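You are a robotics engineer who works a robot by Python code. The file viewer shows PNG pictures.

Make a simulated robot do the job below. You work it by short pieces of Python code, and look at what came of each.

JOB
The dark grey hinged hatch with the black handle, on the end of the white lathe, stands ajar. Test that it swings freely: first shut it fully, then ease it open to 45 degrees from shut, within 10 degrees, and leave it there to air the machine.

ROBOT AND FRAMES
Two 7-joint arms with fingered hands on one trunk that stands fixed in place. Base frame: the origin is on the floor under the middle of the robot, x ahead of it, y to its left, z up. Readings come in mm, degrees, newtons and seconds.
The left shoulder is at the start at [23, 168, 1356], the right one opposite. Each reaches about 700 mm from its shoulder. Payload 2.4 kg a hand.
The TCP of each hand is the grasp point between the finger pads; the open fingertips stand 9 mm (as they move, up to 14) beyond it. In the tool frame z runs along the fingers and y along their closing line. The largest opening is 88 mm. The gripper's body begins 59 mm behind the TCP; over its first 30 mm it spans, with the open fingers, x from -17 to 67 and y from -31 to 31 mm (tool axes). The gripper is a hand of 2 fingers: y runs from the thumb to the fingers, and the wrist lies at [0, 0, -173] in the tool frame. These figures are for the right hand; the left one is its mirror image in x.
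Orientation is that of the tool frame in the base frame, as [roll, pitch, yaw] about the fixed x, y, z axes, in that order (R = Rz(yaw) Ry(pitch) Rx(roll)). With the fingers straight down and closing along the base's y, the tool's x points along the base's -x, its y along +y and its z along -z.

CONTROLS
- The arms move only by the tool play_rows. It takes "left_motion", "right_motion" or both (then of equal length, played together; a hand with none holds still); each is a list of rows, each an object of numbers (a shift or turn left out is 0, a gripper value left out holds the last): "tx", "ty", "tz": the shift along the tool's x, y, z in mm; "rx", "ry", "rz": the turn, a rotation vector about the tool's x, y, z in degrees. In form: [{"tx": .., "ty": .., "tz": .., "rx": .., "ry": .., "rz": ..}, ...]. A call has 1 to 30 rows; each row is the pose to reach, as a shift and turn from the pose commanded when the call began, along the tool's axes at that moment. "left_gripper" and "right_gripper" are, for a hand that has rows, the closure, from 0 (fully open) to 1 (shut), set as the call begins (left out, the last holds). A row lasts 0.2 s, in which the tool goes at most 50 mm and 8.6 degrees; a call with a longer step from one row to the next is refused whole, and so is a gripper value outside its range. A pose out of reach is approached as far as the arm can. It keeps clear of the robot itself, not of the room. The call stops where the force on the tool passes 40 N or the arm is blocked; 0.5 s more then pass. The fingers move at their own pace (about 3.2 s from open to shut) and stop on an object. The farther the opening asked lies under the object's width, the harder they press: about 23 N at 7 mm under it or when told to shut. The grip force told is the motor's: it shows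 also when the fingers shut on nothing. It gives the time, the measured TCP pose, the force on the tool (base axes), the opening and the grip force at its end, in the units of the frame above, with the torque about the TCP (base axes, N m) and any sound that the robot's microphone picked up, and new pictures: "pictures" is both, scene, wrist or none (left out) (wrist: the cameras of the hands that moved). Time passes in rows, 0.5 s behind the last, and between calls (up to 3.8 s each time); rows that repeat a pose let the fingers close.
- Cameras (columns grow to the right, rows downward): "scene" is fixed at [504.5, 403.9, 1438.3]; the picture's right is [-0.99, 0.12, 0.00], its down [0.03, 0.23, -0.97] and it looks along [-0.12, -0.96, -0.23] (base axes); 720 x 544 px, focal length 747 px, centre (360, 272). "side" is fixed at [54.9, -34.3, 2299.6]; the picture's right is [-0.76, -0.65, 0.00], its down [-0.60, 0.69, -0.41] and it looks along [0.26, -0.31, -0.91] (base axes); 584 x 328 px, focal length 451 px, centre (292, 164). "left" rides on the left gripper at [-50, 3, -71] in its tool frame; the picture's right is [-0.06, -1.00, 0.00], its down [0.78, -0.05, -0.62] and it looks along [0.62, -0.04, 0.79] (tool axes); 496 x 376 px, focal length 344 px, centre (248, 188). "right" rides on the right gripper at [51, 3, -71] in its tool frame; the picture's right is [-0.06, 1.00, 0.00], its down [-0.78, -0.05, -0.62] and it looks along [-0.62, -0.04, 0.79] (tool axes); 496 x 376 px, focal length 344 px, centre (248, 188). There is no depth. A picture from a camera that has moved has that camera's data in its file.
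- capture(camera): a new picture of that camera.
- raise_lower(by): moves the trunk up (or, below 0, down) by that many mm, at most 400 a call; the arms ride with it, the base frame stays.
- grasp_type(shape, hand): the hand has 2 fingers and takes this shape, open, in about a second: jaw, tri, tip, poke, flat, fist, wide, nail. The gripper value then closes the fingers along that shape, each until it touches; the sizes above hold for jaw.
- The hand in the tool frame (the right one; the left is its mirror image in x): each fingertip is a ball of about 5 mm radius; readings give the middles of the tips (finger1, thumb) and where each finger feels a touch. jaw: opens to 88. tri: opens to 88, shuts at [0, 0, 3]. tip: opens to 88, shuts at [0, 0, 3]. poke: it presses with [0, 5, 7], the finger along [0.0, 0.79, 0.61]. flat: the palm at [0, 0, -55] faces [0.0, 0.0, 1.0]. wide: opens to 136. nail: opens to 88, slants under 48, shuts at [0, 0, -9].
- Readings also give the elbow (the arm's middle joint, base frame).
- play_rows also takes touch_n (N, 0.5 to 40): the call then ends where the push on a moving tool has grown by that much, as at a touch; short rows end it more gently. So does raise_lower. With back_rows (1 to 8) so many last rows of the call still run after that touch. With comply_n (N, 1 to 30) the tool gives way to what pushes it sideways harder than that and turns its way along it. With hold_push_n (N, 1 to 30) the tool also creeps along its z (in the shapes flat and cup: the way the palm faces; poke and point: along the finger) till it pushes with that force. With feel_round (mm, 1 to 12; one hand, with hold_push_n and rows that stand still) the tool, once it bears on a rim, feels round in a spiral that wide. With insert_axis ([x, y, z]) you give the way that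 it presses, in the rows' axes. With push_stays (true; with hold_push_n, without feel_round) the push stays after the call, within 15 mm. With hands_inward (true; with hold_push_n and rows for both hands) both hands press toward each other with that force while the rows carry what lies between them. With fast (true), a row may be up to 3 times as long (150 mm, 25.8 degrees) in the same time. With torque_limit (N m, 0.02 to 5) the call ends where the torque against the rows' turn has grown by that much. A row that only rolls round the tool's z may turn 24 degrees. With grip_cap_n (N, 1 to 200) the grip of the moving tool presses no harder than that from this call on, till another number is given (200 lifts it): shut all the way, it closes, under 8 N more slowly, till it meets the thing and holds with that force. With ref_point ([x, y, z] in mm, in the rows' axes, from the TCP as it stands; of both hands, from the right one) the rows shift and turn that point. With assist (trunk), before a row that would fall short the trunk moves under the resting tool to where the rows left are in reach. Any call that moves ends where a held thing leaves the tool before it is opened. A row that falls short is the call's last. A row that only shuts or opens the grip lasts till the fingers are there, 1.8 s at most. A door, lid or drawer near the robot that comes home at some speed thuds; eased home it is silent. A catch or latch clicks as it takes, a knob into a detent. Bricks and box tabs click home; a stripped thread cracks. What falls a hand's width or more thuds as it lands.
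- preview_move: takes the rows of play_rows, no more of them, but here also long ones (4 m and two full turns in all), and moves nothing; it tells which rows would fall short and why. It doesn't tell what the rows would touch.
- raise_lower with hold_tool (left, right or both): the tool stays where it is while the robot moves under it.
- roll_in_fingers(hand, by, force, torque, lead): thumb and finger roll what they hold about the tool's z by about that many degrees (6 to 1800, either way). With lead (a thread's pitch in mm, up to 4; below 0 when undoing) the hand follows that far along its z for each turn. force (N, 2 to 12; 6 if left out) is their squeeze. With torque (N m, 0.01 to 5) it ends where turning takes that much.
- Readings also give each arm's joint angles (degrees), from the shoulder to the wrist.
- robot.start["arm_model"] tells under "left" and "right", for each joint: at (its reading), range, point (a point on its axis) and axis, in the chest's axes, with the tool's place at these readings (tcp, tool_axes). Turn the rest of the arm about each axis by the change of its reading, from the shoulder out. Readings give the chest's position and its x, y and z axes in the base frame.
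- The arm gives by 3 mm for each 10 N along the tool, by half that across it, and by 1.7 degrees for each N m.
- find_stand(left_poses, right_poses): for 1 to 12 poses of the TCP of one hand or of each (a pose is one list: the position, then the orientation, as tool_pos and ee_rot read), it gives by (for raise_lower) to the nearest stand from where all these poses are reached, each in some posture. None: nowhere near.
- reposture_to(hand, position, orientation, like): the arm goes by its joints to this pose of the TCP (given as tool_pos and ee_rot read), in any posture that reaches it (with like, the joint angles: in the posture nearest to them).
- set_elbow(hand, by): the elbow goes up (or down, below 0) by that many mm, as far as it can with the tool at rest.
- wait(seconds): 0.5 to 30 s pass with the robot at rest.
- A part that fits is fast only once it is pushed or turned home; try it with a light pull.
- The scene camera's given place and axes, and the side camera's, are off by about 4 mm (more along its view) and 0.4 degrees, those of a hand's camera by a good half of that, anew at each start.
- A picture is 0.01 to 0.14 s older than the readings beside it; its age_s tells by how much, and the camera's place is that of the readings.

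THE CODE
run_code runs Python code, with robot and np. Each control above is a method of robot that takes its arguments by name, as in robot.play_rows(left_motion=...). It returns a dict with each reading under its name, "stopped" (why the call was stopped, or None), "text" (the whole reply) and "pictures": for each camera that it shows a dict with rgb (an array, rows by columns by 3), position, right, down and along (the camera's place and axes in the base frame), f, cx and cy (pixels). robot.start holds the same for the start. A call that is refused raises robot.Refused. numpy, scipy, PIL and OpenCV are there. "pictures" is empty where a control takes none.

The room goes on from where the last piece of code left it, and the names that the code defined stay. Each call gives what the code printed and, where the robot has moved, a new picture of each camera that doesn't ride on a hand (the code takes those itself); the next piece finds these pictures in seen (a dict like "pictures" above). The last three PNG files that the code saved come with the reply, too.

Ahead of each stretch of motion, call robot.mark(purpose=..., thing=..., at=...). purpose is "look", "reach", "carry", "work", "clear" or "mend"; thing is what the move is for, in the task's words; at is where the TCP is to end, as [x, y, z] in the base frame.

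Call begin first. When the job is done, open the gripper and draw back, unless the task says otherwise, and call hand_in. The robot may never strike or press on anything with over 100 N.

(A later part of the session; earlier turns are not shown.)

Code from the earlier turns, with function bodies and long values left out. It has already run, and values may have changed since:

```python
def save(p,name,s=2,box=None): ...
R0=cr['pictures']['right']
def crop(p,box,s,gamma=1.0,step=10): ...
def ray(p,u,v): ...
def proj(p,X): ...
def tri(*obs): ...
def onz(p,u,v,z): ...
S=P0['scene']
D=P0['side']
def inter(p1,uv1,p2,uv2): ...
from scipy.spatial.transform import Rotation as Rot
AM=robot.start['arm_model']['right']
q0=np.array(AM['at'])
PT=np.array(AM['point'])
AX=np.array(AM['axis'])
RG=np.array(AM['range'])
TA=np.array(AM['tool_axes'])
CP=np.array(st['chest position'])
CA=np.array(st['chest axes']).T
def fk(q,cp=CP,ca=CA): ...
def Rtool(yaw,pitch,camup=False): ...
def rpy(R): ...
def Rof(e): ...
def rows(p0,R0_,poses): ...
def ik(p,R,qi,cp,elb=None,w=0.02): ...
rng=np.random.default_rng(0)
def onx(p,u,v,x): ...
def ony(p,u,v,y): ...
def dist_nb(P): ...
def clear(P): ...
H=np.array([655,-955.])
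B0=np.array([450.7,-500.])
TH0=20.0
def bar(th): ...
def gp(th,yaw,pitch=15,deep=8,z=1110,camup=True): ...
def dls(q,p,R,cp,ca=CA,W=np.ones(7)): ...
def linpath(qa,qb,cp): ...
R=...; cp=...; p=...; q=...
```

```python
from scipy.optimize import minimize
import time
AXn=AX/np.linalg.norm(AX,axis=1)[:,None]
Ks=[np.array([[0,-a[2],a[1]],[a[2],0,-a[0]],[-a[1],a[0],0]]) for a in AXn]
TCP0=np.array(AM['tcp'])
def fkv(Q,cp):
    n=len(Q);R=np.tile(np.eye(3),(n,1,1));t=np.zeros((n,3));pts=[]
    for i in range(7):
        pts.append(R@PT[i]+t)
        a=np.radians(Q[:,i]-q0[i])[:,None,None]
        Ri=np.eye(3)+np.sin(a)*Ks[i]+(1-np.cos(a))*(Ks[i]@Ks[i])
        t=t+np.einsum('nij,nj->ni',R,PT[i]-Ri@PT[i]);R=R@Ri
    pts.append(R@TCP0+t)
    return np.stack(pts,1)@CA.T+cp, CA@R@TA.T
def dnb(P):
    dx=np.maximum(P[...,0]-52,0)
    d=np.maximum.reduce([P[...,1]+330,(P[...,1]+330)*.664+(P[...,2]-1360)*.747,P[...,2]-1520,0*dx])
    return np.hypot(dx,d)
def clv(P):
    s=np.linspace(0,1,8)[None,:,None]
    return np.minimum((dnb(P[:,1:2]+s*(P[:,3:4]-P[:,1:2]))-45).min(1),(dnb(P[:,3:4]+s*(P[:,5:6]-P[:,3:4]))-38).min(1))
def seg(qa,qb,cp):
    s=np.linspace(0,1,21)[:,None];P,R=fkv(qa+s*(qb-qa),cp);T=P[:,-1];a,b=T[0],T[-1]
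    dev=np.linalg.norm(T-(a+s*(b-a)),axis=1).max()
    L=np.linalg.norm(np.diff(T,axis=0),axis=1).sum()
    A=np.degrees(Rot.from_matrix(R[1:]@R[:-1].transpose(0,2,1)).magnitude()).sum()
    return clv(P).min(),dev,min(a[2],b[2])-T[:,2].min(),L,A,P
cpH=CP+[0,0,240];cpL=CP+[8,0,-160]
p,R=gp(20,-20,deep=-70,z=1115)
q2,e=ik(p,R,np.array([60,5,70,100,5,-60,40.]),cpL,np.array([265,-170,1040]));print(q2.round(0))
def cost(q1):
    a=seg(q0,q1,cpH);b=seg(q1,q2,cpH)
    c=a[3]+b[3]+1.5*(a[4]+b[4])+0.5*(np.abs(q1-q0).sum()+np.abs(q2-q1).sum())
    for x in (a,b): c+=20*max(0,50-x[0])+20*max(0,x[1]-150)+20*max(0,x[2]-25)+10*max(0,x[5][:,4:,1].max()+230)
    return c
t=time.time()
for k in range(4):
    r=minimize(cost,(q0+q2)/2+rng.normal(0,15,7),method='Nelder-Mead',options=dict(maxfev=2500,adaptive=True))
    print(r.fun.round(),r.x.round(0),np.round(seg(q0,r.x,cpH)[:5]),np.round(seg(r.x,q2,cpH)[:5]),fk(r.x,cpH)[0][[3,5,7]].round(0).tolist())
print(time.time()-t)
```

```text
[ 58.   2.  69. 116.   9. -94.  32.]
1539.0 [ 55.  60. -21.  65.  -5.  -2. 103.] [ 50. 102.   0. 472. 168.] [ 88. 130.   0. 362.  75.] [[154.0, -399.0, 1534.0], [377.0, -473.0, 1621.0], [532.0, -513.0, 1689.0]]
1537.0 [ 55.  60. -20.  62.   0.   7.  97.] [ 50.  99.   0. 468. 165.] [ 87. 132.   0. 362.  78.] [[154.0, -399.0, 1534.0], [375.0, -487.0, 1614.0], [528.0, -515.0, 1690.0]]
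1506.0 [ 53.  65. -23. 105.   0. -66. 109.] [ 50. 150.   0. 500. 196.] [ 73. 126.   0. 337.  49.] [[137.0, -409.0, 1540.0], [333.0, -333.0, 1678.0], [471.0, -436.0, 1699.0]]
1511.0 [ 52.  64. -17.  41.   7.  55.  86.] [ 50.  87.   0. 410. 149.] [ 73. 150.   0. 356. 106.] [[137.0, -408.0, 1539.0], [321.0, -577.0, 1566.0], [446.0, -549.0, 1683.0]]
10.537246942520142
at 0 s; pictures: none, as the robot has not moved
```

```python
q1=np.array([54,62,-20,95,0,-50,105.])
print(np.round(seg(q0,q1,cpH)[:5]),np.round(seg(q1,q2,cpH)[:5]))
def show(r):
    global last
    last=r
    for k in ('stopped','clock','right_tool_pos','right_ee_rot','right_wrist_force','right_torque','right_width','right_grasp_force','right_fingertips','right_joint angles','right_elbow','left_tool_pos','chest position','chest axes'):
        if k in r: print(k,r[k])
    for k in r:
        if k not in robot.start: print(k,r[k])
robot.mark(purpose='reach',thing='black handle of the hatch',at=[240,-337,1502])
show(robot.raise_lower(by=240))
```

```text
[ 50. 140.   0. 508. 191.] [ 81. 119.   0. 339.  52.]
stopped None
clock 3.5
right_tool_pos [239.7, -336.8, 1501.7]
right_ee_rot [179.9, 0.0, -179.8]
right_wrist_force [0.0, -0.1, 0.1]
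right_torque [-0.07, 0.01, -0.02]
right_width 87.9
right_grasp_force 0.0
right_fingertips [[0.4, 48.9, 4.4], [-0.8, -49.9, 3.2]]
right_joint angles [13.2, 130.9, -20.9, 126.3, -57.7, 65.4, 106.5]
right_elbow [6.0, -380.2, 1765.7]
left_tool_pos [352.4, -68.6, 1502.7]
chest position [3.3, -2.0, 1596.0]
chest axes [[1.0, 0.0, -0.0024], [0.0, 1.0, 0.0016], [0.0024, -0.0016, 1.0]]
at 3 s; pictures: scene, side
```

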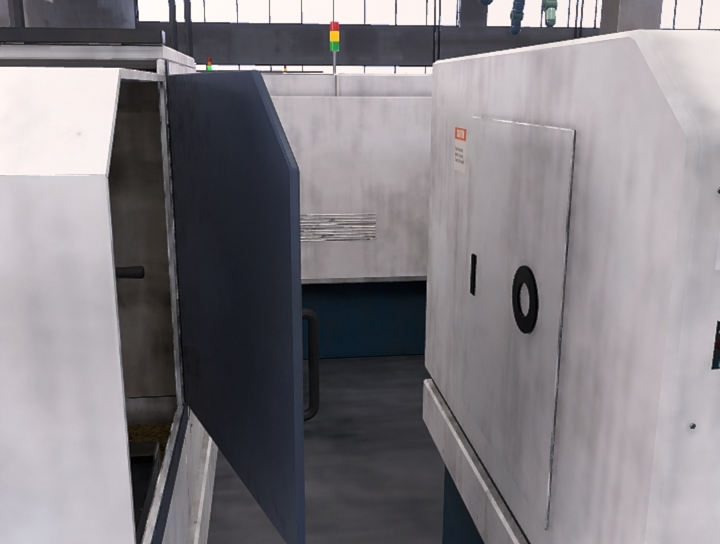

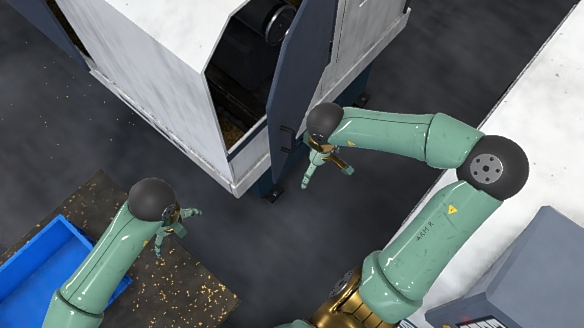

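```python
print(last['left_joint angles'],last['left_elbow'],last['left_ee_rot'])
for uv in [(638,31),(686,138),(668,300)]: print(uv,onx(S,*uv,50))
qa=np.array(last['right_joint angles']);cpH=np.array(last['chest position']);caH=np.array(last['chest axes']).T
print(fk(qa,cpH,caH)[0][[3,7]])
print(np.round(seg(qa,q1,cpH)[:5]))
R1=robot.capture(camera='right')['pictures']['right'];L1=robot.capture(camera='left')['pictures']['left']
crop(R1,(0,0,496,376),3,0.7,20).save('a.png');crop(L1,(0,0,496,376),3,1.5,20).save('b.png')
```

```text
[95.7, 6.8, -80.0, 88.4, -84.6, 100.8, -7.2] [289.5, 172.0, 1629.7] [179.9, -0.1, -179.9]
(638, 31) [  50.  -499.6 1509.7]
(686, 138) [  50.  -369.7 1389. ]
(668, 300) [  50.  -373.1 1205.1]
[[   6.09642325 -378.355807   1767.3784411 ]
 [ 235.92149011 -334.04641294 1503.5546421 ]]
[ 49. 132.   0. 494. 191.]
at 3 s; pictures: a.png, b.png
```

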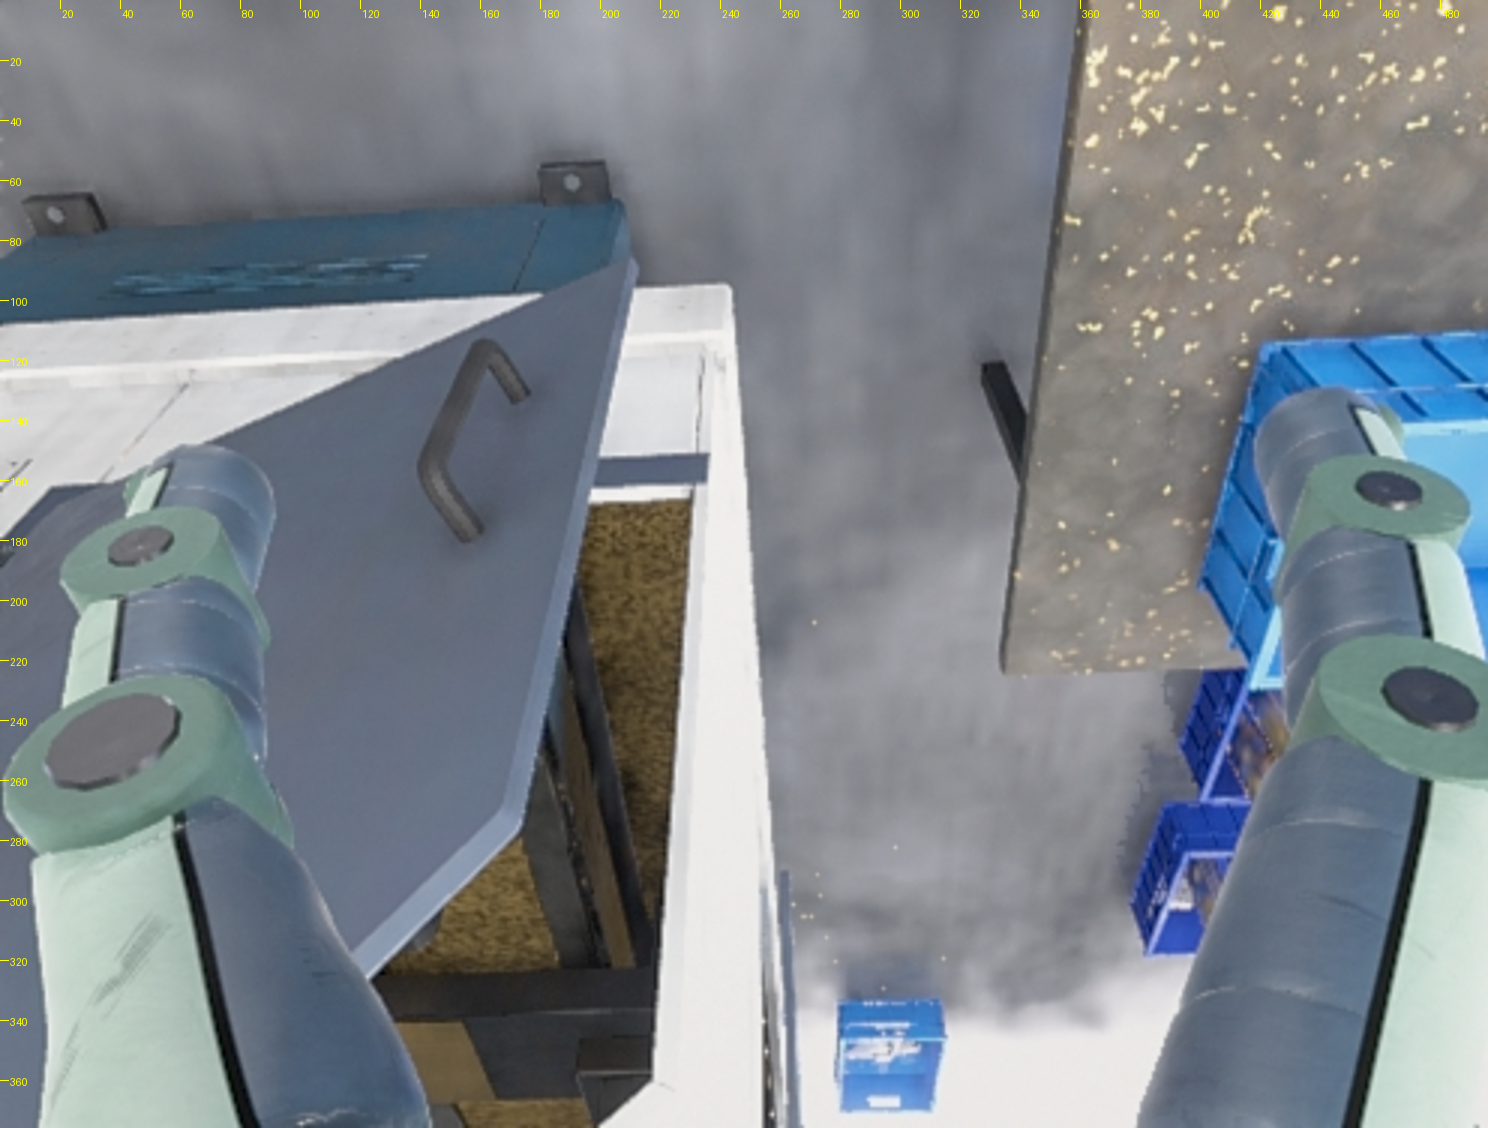

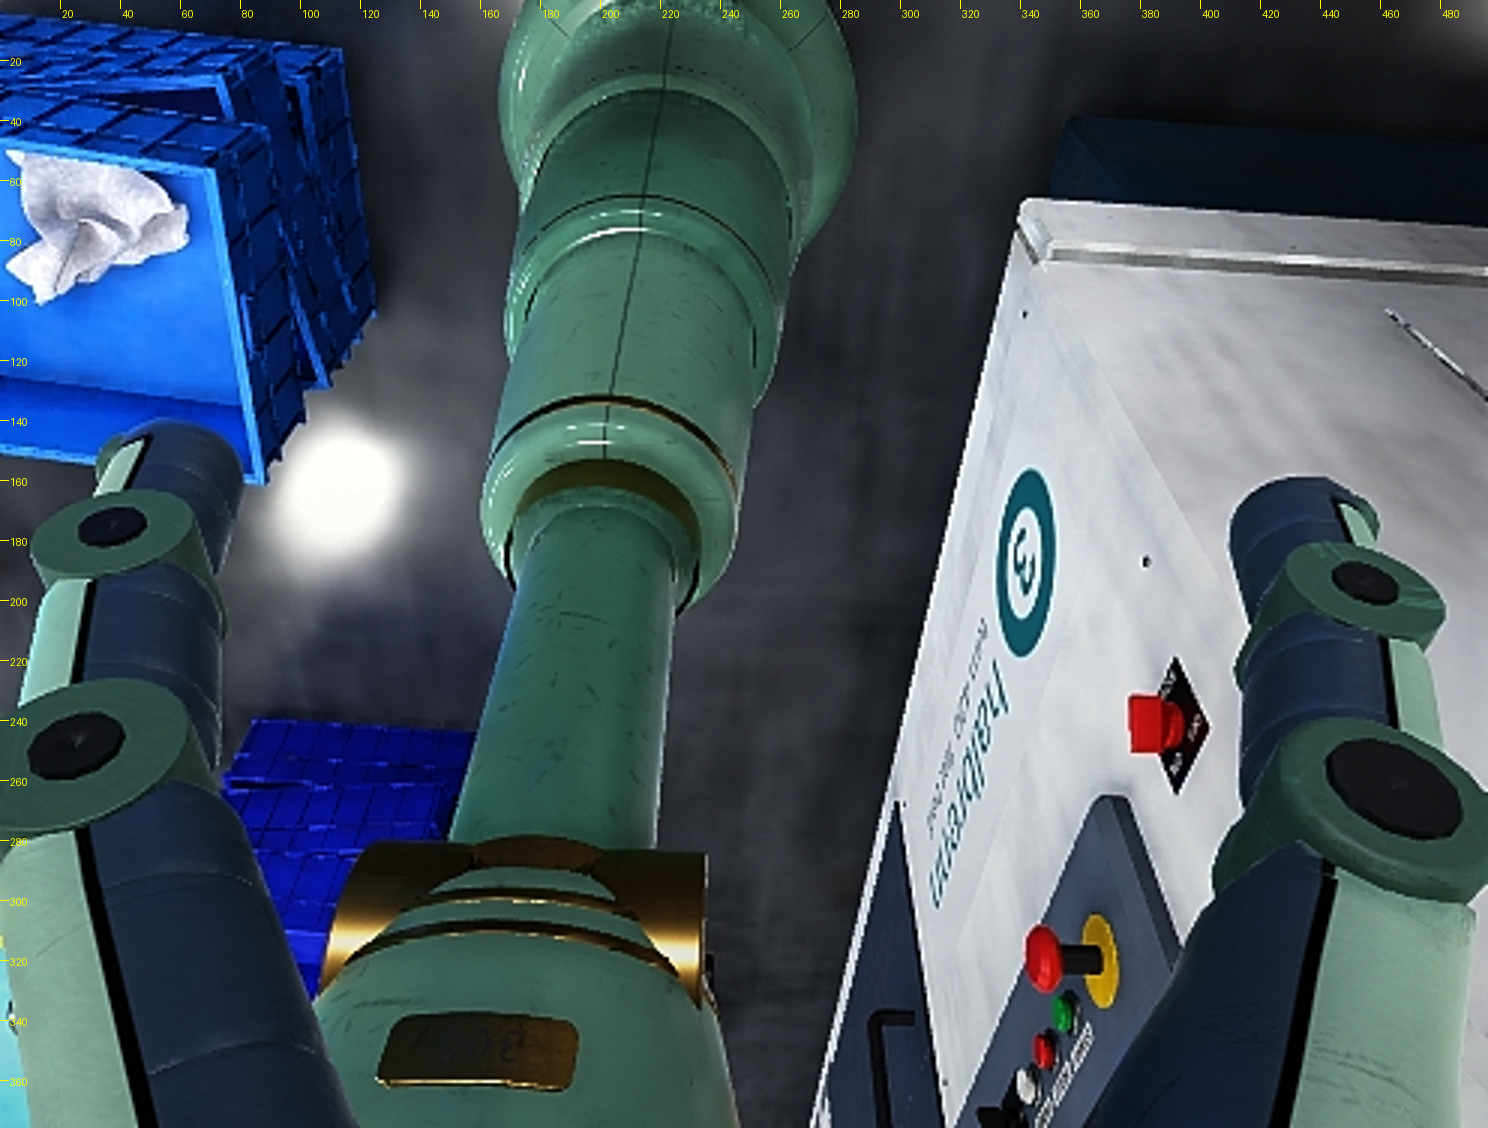

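```python
print('switch',tri((S,712,368),(L1,392,218)),'screw',tri((S,692,425),(L1,382,187)),'estop',tri((D,446,328),(L1,368,310)))
print('bar',inter(S,(313.6,360),R1,(151,137)),'feet',tri((R1,173.3,132),(R0,141.5,224.5),(D,281.3,148.8)),tri((R1,157.3,178),(D,280.5,127)))
P1,Rq1=fk(q1,cpH,caH)
p2,R2=gp(20,-20,deep=-70,z=1115);p2=p2+[0,0,400]
robot.mark(purpose='reach',thing='black handle of the hatch',at=p2.round().tolist())
r=robot.reposture_to(hand='right',position=(P1[-1]+[3,-3,-1]).tolist(),orientation=rpy(Rq1).tolist(),like=q1.tolist());show(r)
if r['stopped'] is None and np.abs(np.array(r['right_joint angles'])-q1).max()<15:
    r=robot.reposture_to(hand='right',position=p2.tolist(),orientation=rpy(R2).tolist(),like=q2.tolist());show(r)
```

```text
switch (array([   4.1, -344.6, 1131. ]), [array([ 0.6, -0.2]), array([ 0.2, -0.4])]) screw (array([  20.6, -343.1, 1062.4]), [array([ 1.5, -0.5]), array([ 0.4, -0.8])]) estop (array([-161.7, -323.3, 1208.7]), [array([ 0.5, -1.6]), array([-2.1, -0. ])])
bar (array([ 450.8, -501.2, 1103.5]), array([ 450.8, -501.2, 1096.5])) feet (array([ 484.9, -484.3, 1019.8]), [array([ 0.7, -0.1]), array([ 0.8, -0.2]), array([ 0.4, -0.5])]) (array([ 486. , -485.2, 1158.4]), [array([ 0.6, -0.2]), array([ 0.2, -0.3])])
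stopped None
clock 6.7
right_tool_pos [493.5, -456.8, 1719.0]
right_ee_rot [69.6, -51.6, 74.9]
right_wrist_force [-0.4, 0.1, -0.7]
right_torque [0.0, 0.02, 0.01]
right_width 87.9
right_grasp_force 0.1
right_fingertips [[0.4, 48.9, 4.4], [-0.8, -49.9, 3.2]]
right_joint angles [-21.6, 120.5, 15.1, 95.4, 0.3, -49.6, 170.1]
right_elbow [96.7, -392.9, 1719.0]
left_tool_pos [352.2, -69.0, 1503.8]
chest position [5.9, -1.6, 1595.2]
chest axes [[1.0, 0.0, -0.003], [0.0, 1.0, 0.0017], [0.003, -0.0017, 1.0]]
at 7 s; pictures: scene, side
```

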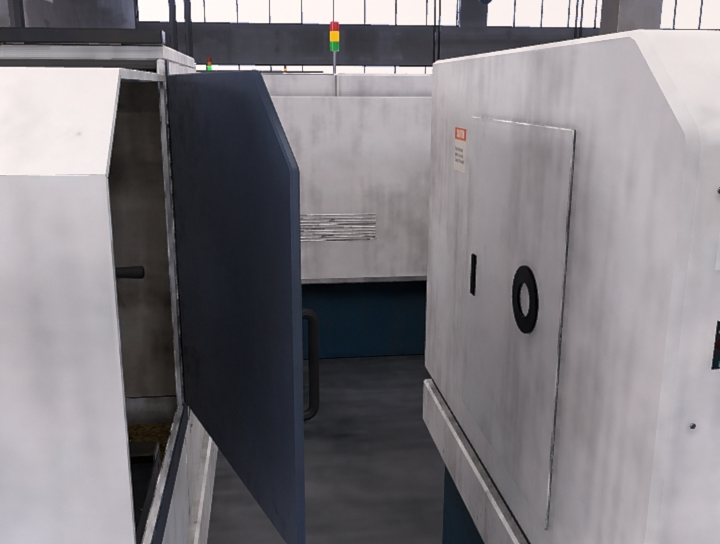

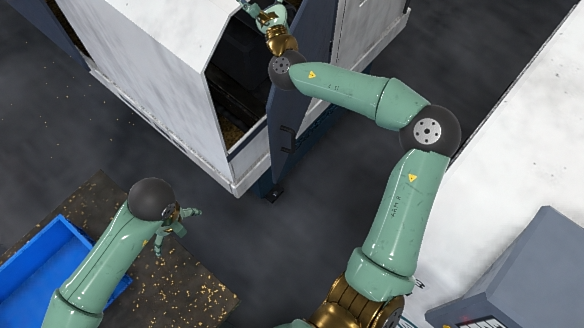

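```python
print(last['text'])
qb=np.array(last['right_joint angles']);cpH=np.array(last['chest position']);caH=np.array(last['chest axes']).T
pc=np.array(last['right_tool_pos']);Rc=Rof(last['right_ee_rot'])
# what plain least-norm IK from the former posture would have given
q=qa.copy()
for s in np.linspace(0,1,41)[1:]:
    P,R=fk(qa+s*(q1-qa),cpH,caH);q,e=dls(q,P[-1],R,cpH,caH)
print('tracking',q.round(1),e)
q,e=dls(qa,P1[-1],Rq1,cpH,caH);print('one shot',q.round(1),e)
print(robot.preview_move(right_motion=rows(pc,Rc,[(p2,R2)]))['text'])
print(robot.preview_move(right_motion=rows(pc,Rc,[(p2,Rtool(-20,15,False))]))['text'])
for a in (-180,-120,-90,-60,-30,30,60,90,120,170):
    print(a,robot.preview_move(right_motion=[{'rz':a*k/10} for k in range(1,11)])['text'].split('\n')[0])
```

```text
clock: 6.7
left_tool_pos: [352.2, -69.0, 1503.8]
left_ee_rot: [179.9, -0.1, -179.9]
left_wrist_force: [-0.3, -0.6, -0.5]
left_torque: [0.05, -0.02, -0.01]
left_width: 88.0
left_grasp_force: 0.0
left_shape: jaw
left_fingertips: [[-0.2, 48.2, 3.3], [0.7, -50.6, 3.1]]
left_joint angles: [95.8, 6.8, -79.9, 88.6, -84.5, 100.9, -7.1]
left_elbow: [289.0, 171.7, 1624.4]
right_tool_pos: [493.5, -456.8, 1719.0]
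right_ee_rot: [69.6, -51.6, 74.9]
right_wrist_force: [-0.4, 0.1, -0.7]
right_torque: [0.0, 0.02, 0.01]
right_width: 87.9
right_grasp_force: 0.1
right_shape: jaw
right_fingertips: [[0.4, 48.9, 4.4], [-0.8, -49.9, 3.2]]
right_joint angles: [-21.6, 120.5, 15.1, 95.4, 0.3, -49.6, 170.1]
right_elbow: [96.7, -392.9, 1719.0]
trunk travel left (down, up): [-825.0, 25.0]
chest position: [5.9, -1.6, 1595.2]
chest axes: [[1.0, 0.0, -0.003], [0.0, 1.0, 0.0017], [0.003, -0.0017, 1.0]]
tracking [ 54.9  63.1 -21.9  95.    0.  -50.  106.6] 0.0015268553556271156
one shot [-18.8 128.9   4.   96.9 164.   51.    2.5] 92.08347099788166
every row is in reach
right fingertips at the last pose, as now bent (base frame): [[374.0, -525.0, 1532.0], [407.0, -432.0, 1532.0]]
every row is in reach
right fingertips at the last pose, as now bent (base frame): [[408.0, -433.0, 1532.0], [373.0, -526.0, 1532.0]]
-180 every row is in reach
-120 every row is in reach
-90 every row is in reach
-60 every row is in reach
-30 every row is in reach
30 every row is in reach
60 right hand would fall short: row 7, 8, 9, 10 (row 7: joint 1, 7 at its end (1 is at the shoulder); short by 2.0 mm and 7.0 degrees; another posture of the arm reaches the last pose; with assist the robot looks for a place from which the rows are in reach)
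90 right hand would fall short: row 5, 6, 7, 8, 9, 10 (row 5: joint 1, 7 at its end (1 is at the shoulder); short by 2.0 mm and 9.0 degrees; another posture of the arm reaches the last pose; with assist the robot looks for a place from which the rows are in reach)
120 right hand would fall short: row 4, 5, 6, 7, 8, 9, 10 (row 4: joint 1, 7 at its end (1 is at the shoulder); short by 2.0 mm and 13.0 degrees; another posture of the arm reaches the last pose; with assist the robot looks for a place from which the rows are in reach)
170 right hand would fall short: row 3, 4, 5, 6, 7, 8, 9, 10 (row 3: joint 1, 7 at its end (1 is at the shoulder); short by 2.0 mm and 16.0 degrees; another posture of the arm reaches the last pose; with assist the robot looks for a place from which the rows are in reach)
at 7 s; pictures: scene, side
```

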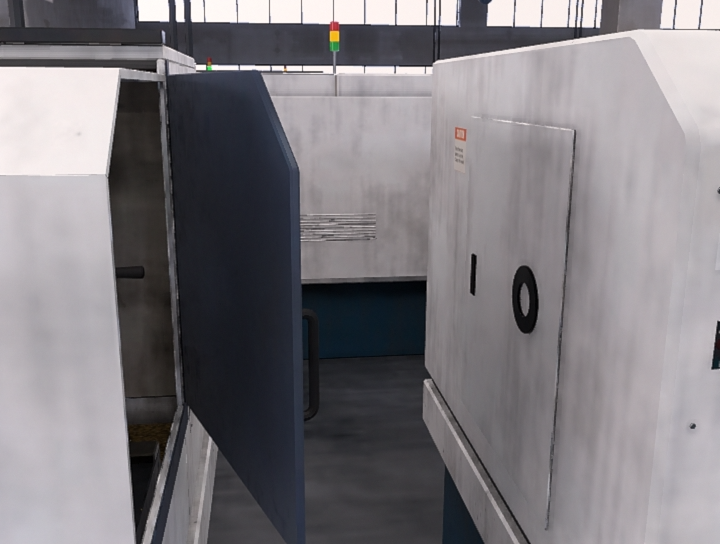

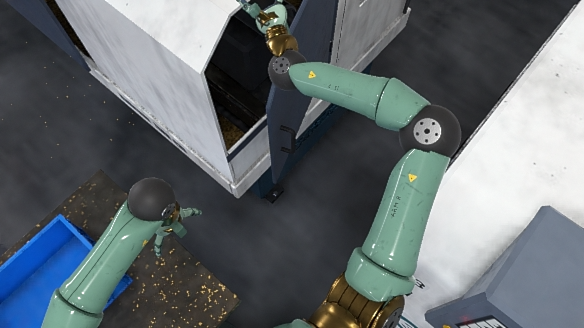

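```python
LO=RG[:,0]+2;HI=RG[:,1]-2
def fkj(Q,cp,ca):
    n=len(Q);R=np.tile(ca,(n,1,1));t=np.tile(cp,(n,1));pts=[];ax=[]
    for i in range(7):
        pts.append(R@PT[i]+t);ax.append(R@AXn[i])
        a=np.radians(Q[:,i]-q0[i])[:,None,None]
        Ri=np.eye(3)+np.sin(a)*Ks[i]+(1-np.cos(a))*(Ks[i]@Ks[i])
        t=t+np.einsum('nij,nj->ni',R,PT[i]-Ri@PT[i]);R=R@Ri
    T=R@TCP0+t;P=np.stack(pts+[T],1);A=np.stack(ax,1)
    J=np.concatenate([np.cross(A,T[:,None]-P[:,:7]),A*300],2).transpose(0,2,1)*np.pi/180
    return P,R@TA.T,J
def track(Q,Pp,Rr,cp,ca,W=None,pull=None,k=0):
    # Q n x7, Pp n x m x3, Rr n x m x3x3
    Q=Q.copy();out=[];qs=[];es=[]
    if W is None: W=np.ones_like(Q)
    for j in range(Pp.shape[1]):
        if pull is not None: Q=Q+k*(pull-Q)
        for it in range(3):
            P,R,J=fkj(Q,cp,ca);E=Rr[:,j]@R.transpose(0,2,1)
            e=np.concatenate([Pp[:,j]-P[:,-1],150*np.stack([E[:,2,1]-E[:,1,2],E[:,0,2]-E[:,2,0],E[:,1,0]-E[:,0,1]],1)],1)
            Wc=W.copy()
            for _ in range(2):
                Jw=J*Wc[:,None]
                dq=Wc*(Jw.transpose(0,2,1)@np.linalg.solve(Jw@Jw.transpose(0,2,1)+.02*np.eye(6),e[...,None]))[...,0]
                Wc=Wc*~(((Q>=HI)&(dq>0))|((Q<=LO)&(dq<0)))
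            Q=np.clip(Q+dq,LO,HI)
        out.append(P);qs.append(Q);es.append(np.linalg.norm(e,axis=1))
    return np.stack(out,1),np.stack(qs,1),np.stack(es,1)
M=36
s=np.linspace(0,1,M+1)[1:]
Bz=np.stack([(1-s)**3,3*s*(1-s)**2,3*s*s*(1-s),s**3],1)
q2,e=ik(p2,R2,q2,cpH,np.array([265,-170,1440]));print(q2.round())
def evalX(X,verbose=False):
    n=len(X);C=np.stack([np.tile(qb,(n,1)),X[:,:7],X[:,7:],np.tile(q2,(n,1))],1)
    Qs=np.einsum('mk,nkj->nmj',Bz,C)
    P,R,_=fkj(Qs.reshape(-1,7),cpH,caH);T=P[:,-1].reshape(n,M,3);R=R.reshape(n,M,3,3)
    P0_,R0_=fk(qb,cpH,caH)
    TT=np.concatenate([np.tile(P0_[-1],(n,1,1)),T],1);RR=np.concatenate([np.tile(R0_,(n,1,1,1)),R],1)
    L=np.linalg.norm(np.diff(TT,axis=1),axis=2).sum(1)
    A=np.degrees(np.arccos(np.clip(((RR[:,1:]*RR[:,:-1]).sum((2,3))-1)/2,-1,1))).sum(1)
    c=L+2*A
    for kw in (dict(),dict(pull=RG.mean(1),k=.01),dict(pull=q0,k=.004)):
        Pt,Qt,E=track(np.tile(qb,(n,1)),T,R,cpH,caH,**kw)
        cl=clv(Pt.reshape(-1,8,3)).reshape(n,M).min(1)
        c+=15*np.maximum(0,50-cl)+3*np.maximum(0,225-Pt[:,-1,3,0])+5*E.max(1)+5*np.maximum(0,Qt[:,:,5].max(1)+20)+5*np.maximum(0,1490-T[:,:,2].min(1))+5*np.maximum(0,Pt[:,:,5:,1].max((1,2))+220)+5*np.maximum(0,Qt[:,:,3].max(1)-135)+5*np.maximum(0,-30-Pt[:,:,3,0].min(1))
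        if verbose: print(L.round(),A.round(),cl.round(),Pt[:,-1,3].round(),Qt[:,-1].round(),E.max(1).round(1))
    if verbose: return T[0],R[0]
    return c
t=time.time()
mu=np.r_[[60,130,-70,125,0,-50,150],[70,30,-10,110,0,-60,90]].astype(float);Cv=np.eye(14)*20**2
for g in range(45):
    X=rng.multivariate_normal(mu,Cv,150);c=evalX(X);el=X[np.argsort(c)[:25]]
    Cv=.6*Cv+.4*((el-mu).T@(el-mu))/25;mu=el.mean(0)
    if time.time()-t>40:break
print(g,c.min(),mu.round(),time.time()-t)
T,Rs=evalX(mu[None],True)
Pt,Qt,E=track(qb[None],T[None],Rs[None],cpH,caH)
for j in range(0,M,2): print(j,T[j].round(),Rs[j][:,2].round(2),Qt[0,j].round(),Pt[0,j,3].round(),clv(Pt[0,j:j+1]).round())
```

```text
[ 58.   1.  69. 115.   8. -92.  31.]
44 2466.043622183319 [  6.  95.   8. 116.  36. -31. 140.  17.  18.  26. 113.  31. -81.  79.] 15.288974285125732
[214.] [30.] [73.] [[ -18. -435. 1612.]] [[ 74. 105. -81. 115.  17. -30. 170.]] [0.2]
[214.] [30.] [73.] [[ -18. -435. 1612.]] [[ 74. 105. -81. 115.  17. -30. 170.]] [0.3]
[214.] [30.] [73.] [[ -18. -435. 1612.]] [[ 74. 105. -81. 115.  17. -30. 170.]] [0.3]
0 [ 485. -457. 1713.] [ 0.84 -0.51  0.17] [-19. 119.  14.  97.   3. -48. 169.] [  92. -401. 1716.] [178.]
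2 [ 474. -461. 1696.] [ 0.86 -0.5   0.09] [-14. 116.  10. 100.   8. -46. 166.] [  78. -409. 1708.] [164.]
4 [ 463. -464. 1680.] [ 0.87 -0.49  0.03] [ -8. 113.   6. 103.  11. -44. 164.] [  65. -416. 1697.] [150.]
6 [ 454. -466. 1666.] [ 0.88 -0.47 -0.02] [ -2. 109.   2. 105.  14. -43. 163.] [  54. -422. 1684.] [136.]
8 [ 446. -466. 1653.] [ 0.89 -0.46 -0.05] [  4. 106.  -4. 107.  16. -43. 162.] [  45. -427. 1672.] [124.]
10 [ 439. -466. 1642.] [ 0.89 -0.45 -0.07] [ 11. 105. -10. 109.  16. -42. 162.] [  37. -430. 1664.] [116.]
12 [ 433. -466. 1633.] [ 0.9  -0.43 -0.09] [ 16. 105. -16. 110.  16. -41. 165.] [  31. -431. 1661.] [113.]
14 [ 429. -466. 1624.] [ 0.9  -0.43 -0.1 ] [ 20. 105. -21. 111.  15. -40. 168.] [  26. -431. 1661.] [113.]
16 [ 424. -467. 1617.] [ 0.9  -0.42 -0.11] [ 24. 105. -26. 112.  15. -40. 170.] [  22. -432. 1658.] [110.]
18 [ 420. -468. 1610.] [ 0.9  -0.42 -0.13] [ 30. 104. -32. 113.  15. -40. 170.] [  17. -433. 1652.] [105.]
20 [ 416. -469. 1603.] [ 0.9  -0.42 -0.14] [ 35. 104. -37. 113.  16. -39. 170.] [  13. -434. 1648.] [101.]
22 [ 412. -471. 1595.] [ 0.9  -0.41 -0.16] [ 40. 104. -42. 114.  16. -38. 170.] [   9. -434. 1644.] [98.]
24 [ 408. -473. 1587.] [ 0.9  -0.4  -0.18] [ 44. 104. -48. 114.  17. -38. 170.] [   5. -435. 1640.] [95.]
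26 [ 404. -475. 1578.] [ 0.9  -0.39 -0.2 ] [ 49. 104. -53. 114.  17. -36. 170.] [ 1.000e+00 -4.350e+02  1.637e+03] [92.]
28 [ 401. -475. 1568.] [ 0.9  -0.38 -0.21] [ 53. 104. -58. 114.  18. -35. 170.] [  -3. -435. 1633.] [89.]
30 [ 397. -476. 1559.] [ 0.9  -0.36 -0.23] [ 58. 104. -63. 114.  18. -33. 170.] [  -7. -435. 1629.] [86.]
32 [ 394. -476. 1550.] [ 0.91 -0.35 -0.24] [ 63. 104. -70. 114.  18. -32. 170.] [ -11. -435. 1623.] [82.]
34 [ 390. -476. 1542.] [ 0.91 -0.34 -0.25] [ 70. 105. -77. 115.  17. -31. 170.] [ -16. -435. 1616.] [76.]
at 7 s; pictures: none, as the robot has not moved
```

```python
def evalX(X,verbose=False):
    n=len(X);C=np.stack([np.tile(qb,(n,1)),X[:,:7],X[:,7:],np.tile(q2,(n,1))],1)
    Qs=np.einsum('mk,nkj->nmj',Bz,C)
    P,R,_=fkj(Qs.reshape(-1,7),cpH,caH);T=P[:,-1].reshape(n,M,3);R=R.reshape(n,M,3,3)
    P0_,R0_=fk(qb,cpH,caH)
    TT=np.concatenate([np.tile(P0_[-1],(n,1,1)),T],1);RR=np.concatenate([np.tile(R0_,(n,1,1,1)),R],1)
    L=np.linalg.norm(np.diff(TT,axis=1),axis=2).sum(1)
    A=np.degrees(np.arccos(np.clip(((RR[:,1:]*RR[:,:-1]).sum((2,3))-1)/2,-1,1))).sum(1)
    c=L+2*A
    for kw in (dict(),dict(pull=RG.mean(1),k=.01),dict(pull=q0,k=.002)):
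        Pt,Qt,E=track(np.tile(qb,(n,1)),T,R,cpH,caH,**kw)
        cl=clv(Pt.reshape(-1,8,3)).reshape(n,M).min(1)
        c+=10*np.maximum(0,45-cl)+8*np.maximum(0,225-Pt[:,-1,3,0])+5*E.max(1)+5*np.maximum(0,Qt[:,:,5].max(1)+20)+5*np.maximum(0,1490-T[:,:,2].min(1))+5*np.maximum(0,Pt[:,:,5:,1].max((1,2))+220)+5*np.maximum(0,Qt[:,:,3].max(1)-135)+5*np.maximum(0,-40-Pt[:,:,3,0].min(1))
        if verbose: print(L.round(),A.round(),cl.round(),Pt[:,-1,3].round(),Qt[:,-1].round(),E.max(1).round(1))
    if verbose: return T[0],R[0]
    return c
np.set_printoptions(suppress=True,linewidth=200)
t=time.time()
mu=np.r_[[100,150,-110,125,0,-50,150],[50,10,-10,100,0,-60,70]].astype(float);Cv=np.eye(14)*12**2
evalX(mu[None],True)
for g in range(100):
    X=rng.multivariate_normal(mu,Cv,150);c=evalX(X);el=X[np.argsort(c)[:25]]
    Cv=.7*Cv+.3*((el-mu).T@(el-mu))/25;mu=el.mean(0)
    if time.time()-t>40:break
print(g,c.min(),mu.round(),time.time()-t)
T,Rs=evalX(mu[None],True)
Pt,Qt,E=track(qb[None],T[None],Rs[None],cpH,caH)
for j in range(0,M,2): print(j,T[j].round(),Rs[j][:,2].round(2),Qt[0,j].round(),Pt[0,j,3].round(),clv(Pt[0,j:j+1]).round())
```

```text
[819.] [106.] [-16.] [[   8. -405. 1465.]] [[-16.  58.  40. 115.  38. -49. 116.]] [0.7]
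[819.] [106.] [-29.] [[  44. -373. 1419.]] [[  0.  46.  39. 115.  38. -60. 100.]] [0.1]
[819.] [106.] [-17.] [[   9. -404. 1463.]] [[-15.  57.  40. 115.  38. -50. 116.]] [0.8]
99 695.8781682031063 [  89.   92.  -86.  177.  -25.  -88.  186.   38.   72.  -51.  100.  -26. -167.  140.] 32.66113233566284
[341.] [138.] [45.] [[ 227. -223. 1425.]] [[ 47.   7.  61. 115.  16. -89.  44.]] [5.5]
[341.] [138.] [45.] [[ 226. -223. 1425.]] [[ 47.   7.  61. 115.  16. -89.  45.]] [4.9]
[341.] [138.] [45.] [[ 225. -224. 1423.]] [[ 47.   7.  60. 115.  16. -89.  45.]] [5.5]
0 [ 465. -459. 1718.] [ 0.82 -0.52  0.24] [-14. 115.  11. 102.  -2. -53. 167.] [  77. -410. 1704.] [161.]
2 [ 422. -460. 1702.] [ 0.79 -0.56  0.26] [  5. 103.  -2. 113.  -6. -59. 160.] [  44. -431. 1659.] [111.]
4 [ 392. -454. 1686.] [ 0.75 -0.6   0.28] [ 23. 104. -22. 121.  -9. -67. 167.] [  25. -432. 1655.] [108.]
6 [ 371. -444. 1673.] [ 0.71 -0.63  0.3 ] [ 31. 103. -32. 127. -12. -75. 170.] [  19. -434. 1646.] [100.]
8 [ 357. -434. 1666.] [ 0.66 -0.68  0.32] [ 36. 100. -37. 131. -14. -83. 170.] [  23. -437. 1632.] [87.]
10 [ 348. -426. 1662.] [ 0.6  -0.73  0.33] [ 36.  96. -36. 133. -15. -91. 168.] [  34. -438. 1618.] [76.]
12 [ 341. -421. 1661.] [ 0.54 -0.78  0.32] [ 36.  90. -34. 134. -17. -98. 163.] [  49. -438. 1598.] [61.]
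14 [ 338. -418. 1661.] [ 0.47 -0.84  0.29] [  39.   84.  -32.  133.  -19. -104.  156.] [  68. -435. 1576.] [48.]
16 [ 336. -417. 1662.] [ 0.4  -0.89  0.24] [  42.   77.  -32.  131.  -20. -110.  148.] [  89. -428. 1557.] [45.]
18 [ 337. -416. 1662.] [ 0.34 -0.93  0.16] [  41.   67.  -23.  129.  -25. -113.  135.] [ 113. -414. 1527.] [47.]
20 [ 340. -417. 1661.] [ 0.3  -0.95  0.05] [  41.   54.  -13.  126.  -32. -113.  118.] [ 150. -382. 1488.] [70.]
22 [ 345. -418. 1659.] [ 0.29 -0.95 -0.1 ] [  45.   42.   -6.  123.  -36. -113.  103.] [ 184. -346. 1470.] [104.]
24 [ 351. -422. 1655.] [ 0.32 -0.91 -0.26] [  49.   32.    2.  120.  -37. -113.   89.] [ 214. -311. 1467.] [135.]
26 [ 360. -427. 1649.] [ 0.39 -0.82 -0.41] [  54.   24.   10.  117.  -35. -113.   77.] [ 237. -282. 1474.] [161.]
28 [ 369. -435. 1638.] [ 0.51 -0.69 -0.52] [  58.   19.   20.  115.  -29. -113.   66.] [ 251. -264. 1485.] [178.]
30 [ 379. -446. 1623.] [ 0.66 -0.52 -0.55] [  59.   18.   31.  113.  -17. -112.   59.] [ 253. -262. 1487.] [181.]
32 [ 388. -459. 1600.] [ 0.8  -0.37 -0.48] [  57.   16.   43.  113.   -3. -107.   53.] [ 248. -258. 1473.] [175.]
34 [ 390. -472. 1564.] [ 0.89 -0.31 -0.33] [ 51.  11.  55. 114.  10. -97.  47.] [ 236. -240. 1444.] [164.]
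at 7 s; pictures: none, as the robot has not moved
```

```python
from math import comb
def mkeval(qs,hyps,M=36,ncp=3,xmin=225):
    s=np.linspace(0,1,M+1)[1:];d=ncp+1
    Bz=np.stack([comb(d,k)*s**k*(1-s)**(d-k) for k in range(d+1)],1)
    P0_,R0_=fk(qs,cpH,caH)
    def ev(X,verbose=False):
        n=len(X);C=np.concatenate([np.tile(qs,(n,1,1)),X.reshape(n,ncp,7),np.tile(q2,(n,1,1))],1)
        Qs=np.einsum('mk,nkj->nmj',Bz,C)
        P,R,_=fkj(Qs.reshape(-1,7),cpH,caH);T=P[:,-1].reshape(n,M,3);R=R.reshape(n,M,3,3)
        TT=np.concatenate([np.tile(P0_[-1],(n,1,1)),T],1);RR=np.concatenate([np.tile(R0_,(n,1,1,1)),R],1)
        dl=np.linalg.norm(np.diff(TT,axis=1),axis=2);L=dl.sum(1)
        da=np.degrees(np.arccos(np.clip(((RR[:,1:]*RR[:,:-1]).sum((2,3))-1)/2,-1,1)));A=da.sum(1)
        c=L+2*A+30*np.maximum(0,da.max(1)-7)+5*np.maximum(0,dl.max(1)-30)
        for kw in hyps:
            kw=dict(kw)
            if 'W' in kw: kw['W']=np.tile(kw['W'],(n,1))
            Pt,Qt,E=track(np.tile(qs,(n,1)),T,R,cpH,caH,**kw)
            cl=clv(Pt.reshape(-1,8,3)).reshape(n,M).min(1)
            c+=10*np.maximum(0,50-cl)+6*np.maximum(0,xmin-Pt[:,-1,3,0])+5*E.max(1)+5*np.maximum(0,Qt[:,:,5].max(1)+20)+5*np.maximum(0,-Qt[:,:,5].min(1)-107)+5*np.maximum(0,1490-T[:,:,2].min(1))+5*np.maximum(0,Pt[:,:,5:,1].max((1,2))+200)+5*np.maximum(0,Qt[:,:,3].max(1)-135)+5*np.maximum(0,-40-Pt[:,:,3,0].min(1))
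            if verbose: print(L.round(),A.round(),cl.round(),Pt[:,-1,3].round(),Qt[:,-1].round(),E.max(1).round(1))
        if verbose: return T[0],R[0]
        return c
    return ev
def cem(ev,mu,sig,tmax=45):
    t=time.time();Cv=np.eye(len(mu))*sig**2
    for g in range(300):
        X=rng.multivariate_normal(mu,Cv,120);c=ev(X);el=X[np.argsort(c)[:24]]
        Cv=.8*Cv+.2*((el-mu).T@(el-mu))/24;mu=el.mean(0)
        if time.time()-t>tmax:break
    print(g,c.min());return mu
ev=mkeval(qb,[{},dict(W=np.array([.5,.5,.7,.7,1,1,1]))],xmin=205)
c1,c2=mu[:7],mu[7:]
mu3=np.r_[.25*qb+.75*c1,.5*c1+.5*c2,.75*c2+.25*q2]
mu3=cem(ev,mu3,9)
T,Rs=ev(mu3[None],True)
Pt,Qt,E=track(qb[None],T[None],Rs[None],cpH,caH)
for j in range(1,M,2): print(j,T[j].round(),Rs[j][:,2].round(2),Qt[0,j].round(),Pt[0,j,3].round(),Pt[0,j,5].round(),clv(Pt[0,j:j+1]).round())
```

```text
220 605.5185735155103
[275.] [120.] [51.] [[ 206. -239. 1408.]] [[ 41.  10.  57. 115.  20. -87.  52.]] [4.1]
[275.] [120.] [50.] [[ 205. -240. 1408.]] [[ 41.  11.  56. 115.  20. -87.  52.]] [2.]
1 [ 442. -453. 1705.] [ 0.83 -0.51  0.23] [ -4. 107.   6. 109.  -3. -54. 165.] [  55. -425. 1674.] [ 299. -364. 1666.] [126.]
3 [ 410. -447. 1687.] [ 0.81 -0.54  0.23] [ 24.  99. -18. 118.  -5. -59. 165.] [  32. -435. 1638.] [ 270. -354. 1647.] [93.]
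5 [ 393. -439. 1675.] [ 0.78 -0.57  0.24] [ 36.  99. -32. 124.  -7. -66. 170.] [  26. -437. 1630.] [ 258. -340. 1634.] [86.]
7 [ 385. -434. 1668.] [ 0.74 -0.63  0.24] [ 43.  95. -38. 126.  -8. -73. 170.] [  33. -438. 1617.] [ 257. -325. 1627.] [75.]
9 [ 382. -431. 1666.] [ 0.69 -0.69  0.23] [ 43.  91. -36. 127.  -8. -80. 167.] [  47. -438. 1602.] [ 263. -312. 1627.] [64.]
11 [ 382. -431. 1666.] [ 0.63 -0.75  0.2 ] [ 45.  85. -35. 126.  -8. -88. 160.] [  67. -435. 1583.] [ 273. -300. 1631.] [53.]
13 [ 382. -431. 1666.] [ 0.56 -0.81  0.15] [ 49.  79. -34. 124.  -8. -94. 153.] [  89. -429. 1568.] [ 285. -290. 1640.] [51.]
15 [ 382. -431. 1666.] [ 0.5  -0.86  0.08] [  53.   73.  -34.  122.   -8. -101.  146.] [ 110. -422. 1558.] [ 296. -282. 1652.] [59.]
17 [ 382. -430. 1666.] [ 0.45 -0.89 -0.01] [  57.   69.  -34.  119.   -6. -107.  140.] [ 128. -414. 1554.] [ 304. -276. 1667.] [72.]
19 [ 381. -428. 1664.] [ 0.42 -0.9  -0.11] [  60.   66.  -34.  117.   -3. -112.  136.] [ 142. -408. 1554.] [ 309. -272. 1683.] [84.]
21 [ 380. -426. 1663.] [ 0.41 -0.89 -0.22] [  52.   47.   -9.  116.  -18. -113.  112.] [ 186. -362. 1499.] [ 308. -275. 1700.] [112.]
23 [ 379. -425. 1661.] [ 0.43 -0.84 -0.33] [  53.   35.    1.  115.  -24. -113.   97.] [ 216. -323. 1485.] [ 304. -281. 1717.] [140.]
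25 [ 378. -426. 1658.] [ 0.49 -0.76 -0.42] [  56.   27.   10.  114.  -26. -113.   86.] [ 237. -293. 1485.] [ 293. -294. 1730.] [161.]
27 [ 377. -431. 1652.] [ 0.57 -0.66 -0.48] [  59.   22.   18.  115.  -23. -113.   77.] [ 248. -276. 1490.] [ 279. -316. 1736.] [175.]
29 [ 378. -440. 1642.] [ 0.67 -0.55 -0.5 ] [  59.   21.   26.  115.  -15. -113.   72.] [ 248. -274. 1488.] [ 262. -345. 1728.] [175.]
31 [ 379. -454. 1624.] [ 0.77 -0.44 -0.46] [  56.   20.   36.  115.   -4. -109.   67.] [ 242. -273. 1475.] [ 246. -378. 1703.] [167.]
33 [ 383. -468. 1591.] [ 0.86 -0.36 -0.37] [  50.   17.   47.  115.    8. -101.   61.] [ 229. -264. 1448.] [ 234. -407. 1655.] [153.]
35 [ 388. -477. 1538.] [ 0.91 -0.33 -0.25] [ 41.  10.  57. 115.  20. -87.  52.] [ 206. -239. 1408.] [ 230. -420. 1581.] [133.]
at 7 s; pictures: none, as the robot has not moved
```

```python
off=pc-fk(qb,cpH,caH)[0][-1];print(off)
path=[(T[j]+off*(1-(j+1)/M),Rs[j]) for j in range(M)]
cmd=[pc.copy(),Rc.copy()]
print(robot.preview_move(right_motion=rows(*cmd,path[:6]+path[7:30:2]+path[30:]))['text'])
def play(poses,**kw):
    global cmd
    r=robot.play_rows(right_motion=rows(*cmd,poses),**kw)
    if r['stopped'] is None: cmd=[np.array(poses[-1][0],float),poses[-1][1]]
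    else: cmd=[np.array(r['right_tool_pos']),Rof(r['right_ee_rot'])]
    show(r);return r
r=play(path[:6])
print('model',Qt[0,5].round(),Pt[0,5,3].round())
if np.linalg.norm(np.array(r['right_elbow'])-Pt[0,5,3])<15 and abs(r['right_joint angles'][0]-Qt[0,5,0])<10:
    r=play(path[7:20:2])
    print('model',Qt[0,19].round(),Pt[0,19,3].round())
```

```text
[ 2.65483545 -2.21630411 -3.0229554 ]
every row is in reach
right fingertips at the last pose, as now bent (base frame): [[374.0, -525.0, 1536.0], [408.0, -432.0, 1537.0]]
stopped None
clock 8.5
right_tool_pos [395.2, -440.5, 1673.5]
right_ee_rot [49.2, -68.8, 92.4]
right_wrist_force [0.4, 0.9, 0.4]
right_torque [0.01, 0.0, -0.01]
right_width 87.9
right_grasp_force 0.1
right_fingertips [[0.4, 48.9, 4.4], [-0.8, -49.9, 3.2]]
right_joint angles [-2.3, 74.8, 21.1, 124.0, -6.8, -63.4, 143.7]
right_elbow [43.8, -432.3, 1533.1]
left_tool_pos [352.3, -68.7, 1503.8]
chest position [3.8, -2.2, 1596.8]
chest axes [[1.0, 0.0, -0.0027], [0.0, 1.0, 0.0013], [0.0027, -0.0013, 1.0]]
right joints allow a turn about the tool's z of [180.0, -330.0]
the right forearm leant on something, up to 6 N 
model [ 36.  99. -32. 124.  -7. -66. 170.] [  26. -437. 1630.]
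at 9 s; pictures: scene, side
```

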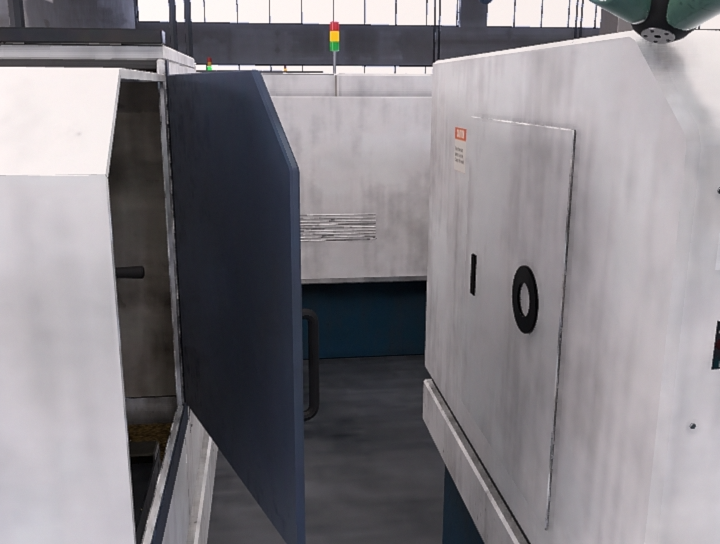

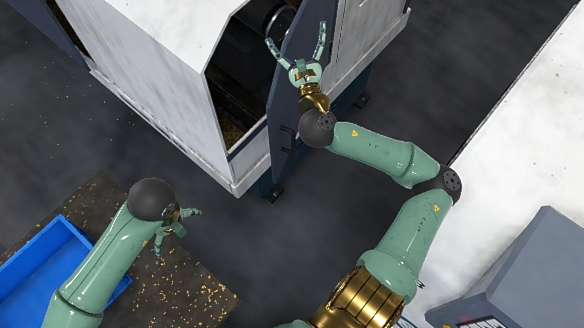

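```python
print(last['text'])
qc=np.array(last['right_joint angles'])
crop(seen['scene'],(580,0,720,110),8).save('a.png')
MID=RG.mean(1);SP=RG[:,1]-RG[:,0]
G={'mid':lambda Q:MID-Q,
   'home':lambda Q:np.array([10,20,0,90,0,0,0])-Q,
   'home2':lambda Q:np.array([40,40,-30,90,0,0,0])-Q,
   'lim':lambda Q:np.maximum(RG[:,0]+.1*SP-Q,0)-np.maximum(Q-RG[:,1]+.1*SP,0),
   'cub':lambda Q:-((Q-MID)/(SP/2))**3*100,
   'nrm':lambda Q:-((Q-MID)/(SP/2))*100}
def track2(Q,Pp,Rr,cp,ca,g,k):
    Q=Q.copy();out=[];qs=[];es=[]
    for j in range(Pp.shape[1]):
        for it in range(3):
            P,R,J=fkj(Q,cp,ca);E=Rr[:,j]@R.transpose(0,2,1)
            e=np.concatenate([Pp[:,j]-P[:,-1],150*np.stack([E[:,2,1]-E[:,1,2],E[:,0,2]-E[:,2,0],E[:,1,0]-E[:,0,1]],1)],1)
            z=k*g(Q)*(it<2)/2
            dq=z+(J.transpose(0,2,1)@np.linalg.solve(J@J.transpose(0,2,1)+.05*np.eye(6),e[...,None]-J@z[...,None]))[...,0]
            Q=np.clip(Q+dq,LO,HI)
        out.append(P);qs.append(Q);es.append(np.linalg.norm(e,axis=1))
    return np.stack(out,1),np.stack(qs,1),np.stack(es,1)
KK={}
for name,g in G.items():
    best=None
    for k in np.geomspace(.003,1.5,60):
        Pt_,Qt_,_=track2(qb[None],T[None,:6],Rs[None,:6],cpH,caH,g,k)
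        d=np.linalg.norm(Qt_[0,-1]-qc)
        if best is None or d<best[0]: best=(d,k,Qt_[0,-1].round(1))
    KK[name]=best[1];print(name,best)
print(qc)
# drift direction at the start postures
for name,g in G.items():
    _,_,J=fkj(q0[None],CP,CA);n=np.linalg.svd(J[0])[2][-1];n*=np.sign(n@(qa-q0));print(name,(g(q0)@n).round(1),((qa-q0)@n).round(1))
```

```text
clock: 8.5
left_tool_pos: [352.3, -68.7, 1503.8]
left_ee_rot: [179.9, -0.2, -179.9]
left_wrist_force: [0.8, -0.8, -0.3]
left_torque: [-0.01, 0.0, 0.0]
left_width: 88.0
left_grasp_force: 0.0
left_shape: jaw
left_fingertips: [[-0.2, 48.2, 3.3], [0.7, -50.6, 3.1]]
left_joint angles: [95.7, 6.7, -80.0, 88.4, -84.5, 100.8, -7.2]
left_elbow: [291.4, 171.0, 1628.4]
right_tool_pos: [395.2, -440.5, 1673.5]
right_ee_rot: [49.2, -68.8, 92.4]
right_wrist_force: [0.4, 0.9, 0.4]
right_torque: [0.01, 0.0, -0.01]
right_width: 87.9
right_grasp_force: 0.1
right_shape: jaw
right_fingertips: [[0.4, 48.9, 4.4], [-0.8, -49.9, 3.2]]
right_joint angles: [-2.3, 74.8, 21.1, 124.0, -6.8, -63.4, 143.7]
right_elbow: [43.8, -432.3, 1533.1]
right joints allow a turn about the tool's z of: [180.0, -330.0]
the right forearm leant on something, up to 6 N
trunk travel left (down, up): [-825.0, 25.0]
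chest position: [3.8, -2.2, 1596.8]
chest axes: [[1.0, 0.0, -0.0027], [0.0, 1.0, 0.0013], [0.0027, -0.0013, 1.0]]
mid (np.float64(12.248014027624473), np.float64(0.022196325586138637), array([  4.8,  69. ,  18.4, 123.8,  -6.1, -62.4, 136.1]))
home (np.float64(10.61694214886068), np.float64(0.01798003687154176), array([  3.9,  69.9,  18.6, 123.8,  -6.2, -62.5, 137.2]))
home2 (np.float64(12.70504244549739), np.float64(0.024661889125920756), array([  5. ,  68.8,  18.4, 123.8,  -6.1, -62.4, 135.8]))
lim (np.float64(0.518075318361833), np.float64(0.11973059909835318), array([ -2.2,  75.1,  21.2, 123.8,  -6.5, -63.1, 143.7]))
cub (np.float64(9.174048578457642), np.float64(0.03758437720923337), array([  3.2,  70.7,  18.9, 123.8,  -6.2, -62.6, 138.1]))
nrm (np.float64(12.204764117507116), np.float64(0.03382689254780461), array([  4.8,  69.1,  18.4, 123.8,  -6.1, -62.4, 136.1]))
[ -2.3  74.8  21.1 124.   -6.8 -63.4 143.7]
mid 47.9 7.2
home 39.5 7.2
home2 42.0 7.2
lim 0.0 7.2
cub -3.8 7.2
nrm 14.6 7.2
at 9 s; pictures: a.png
```

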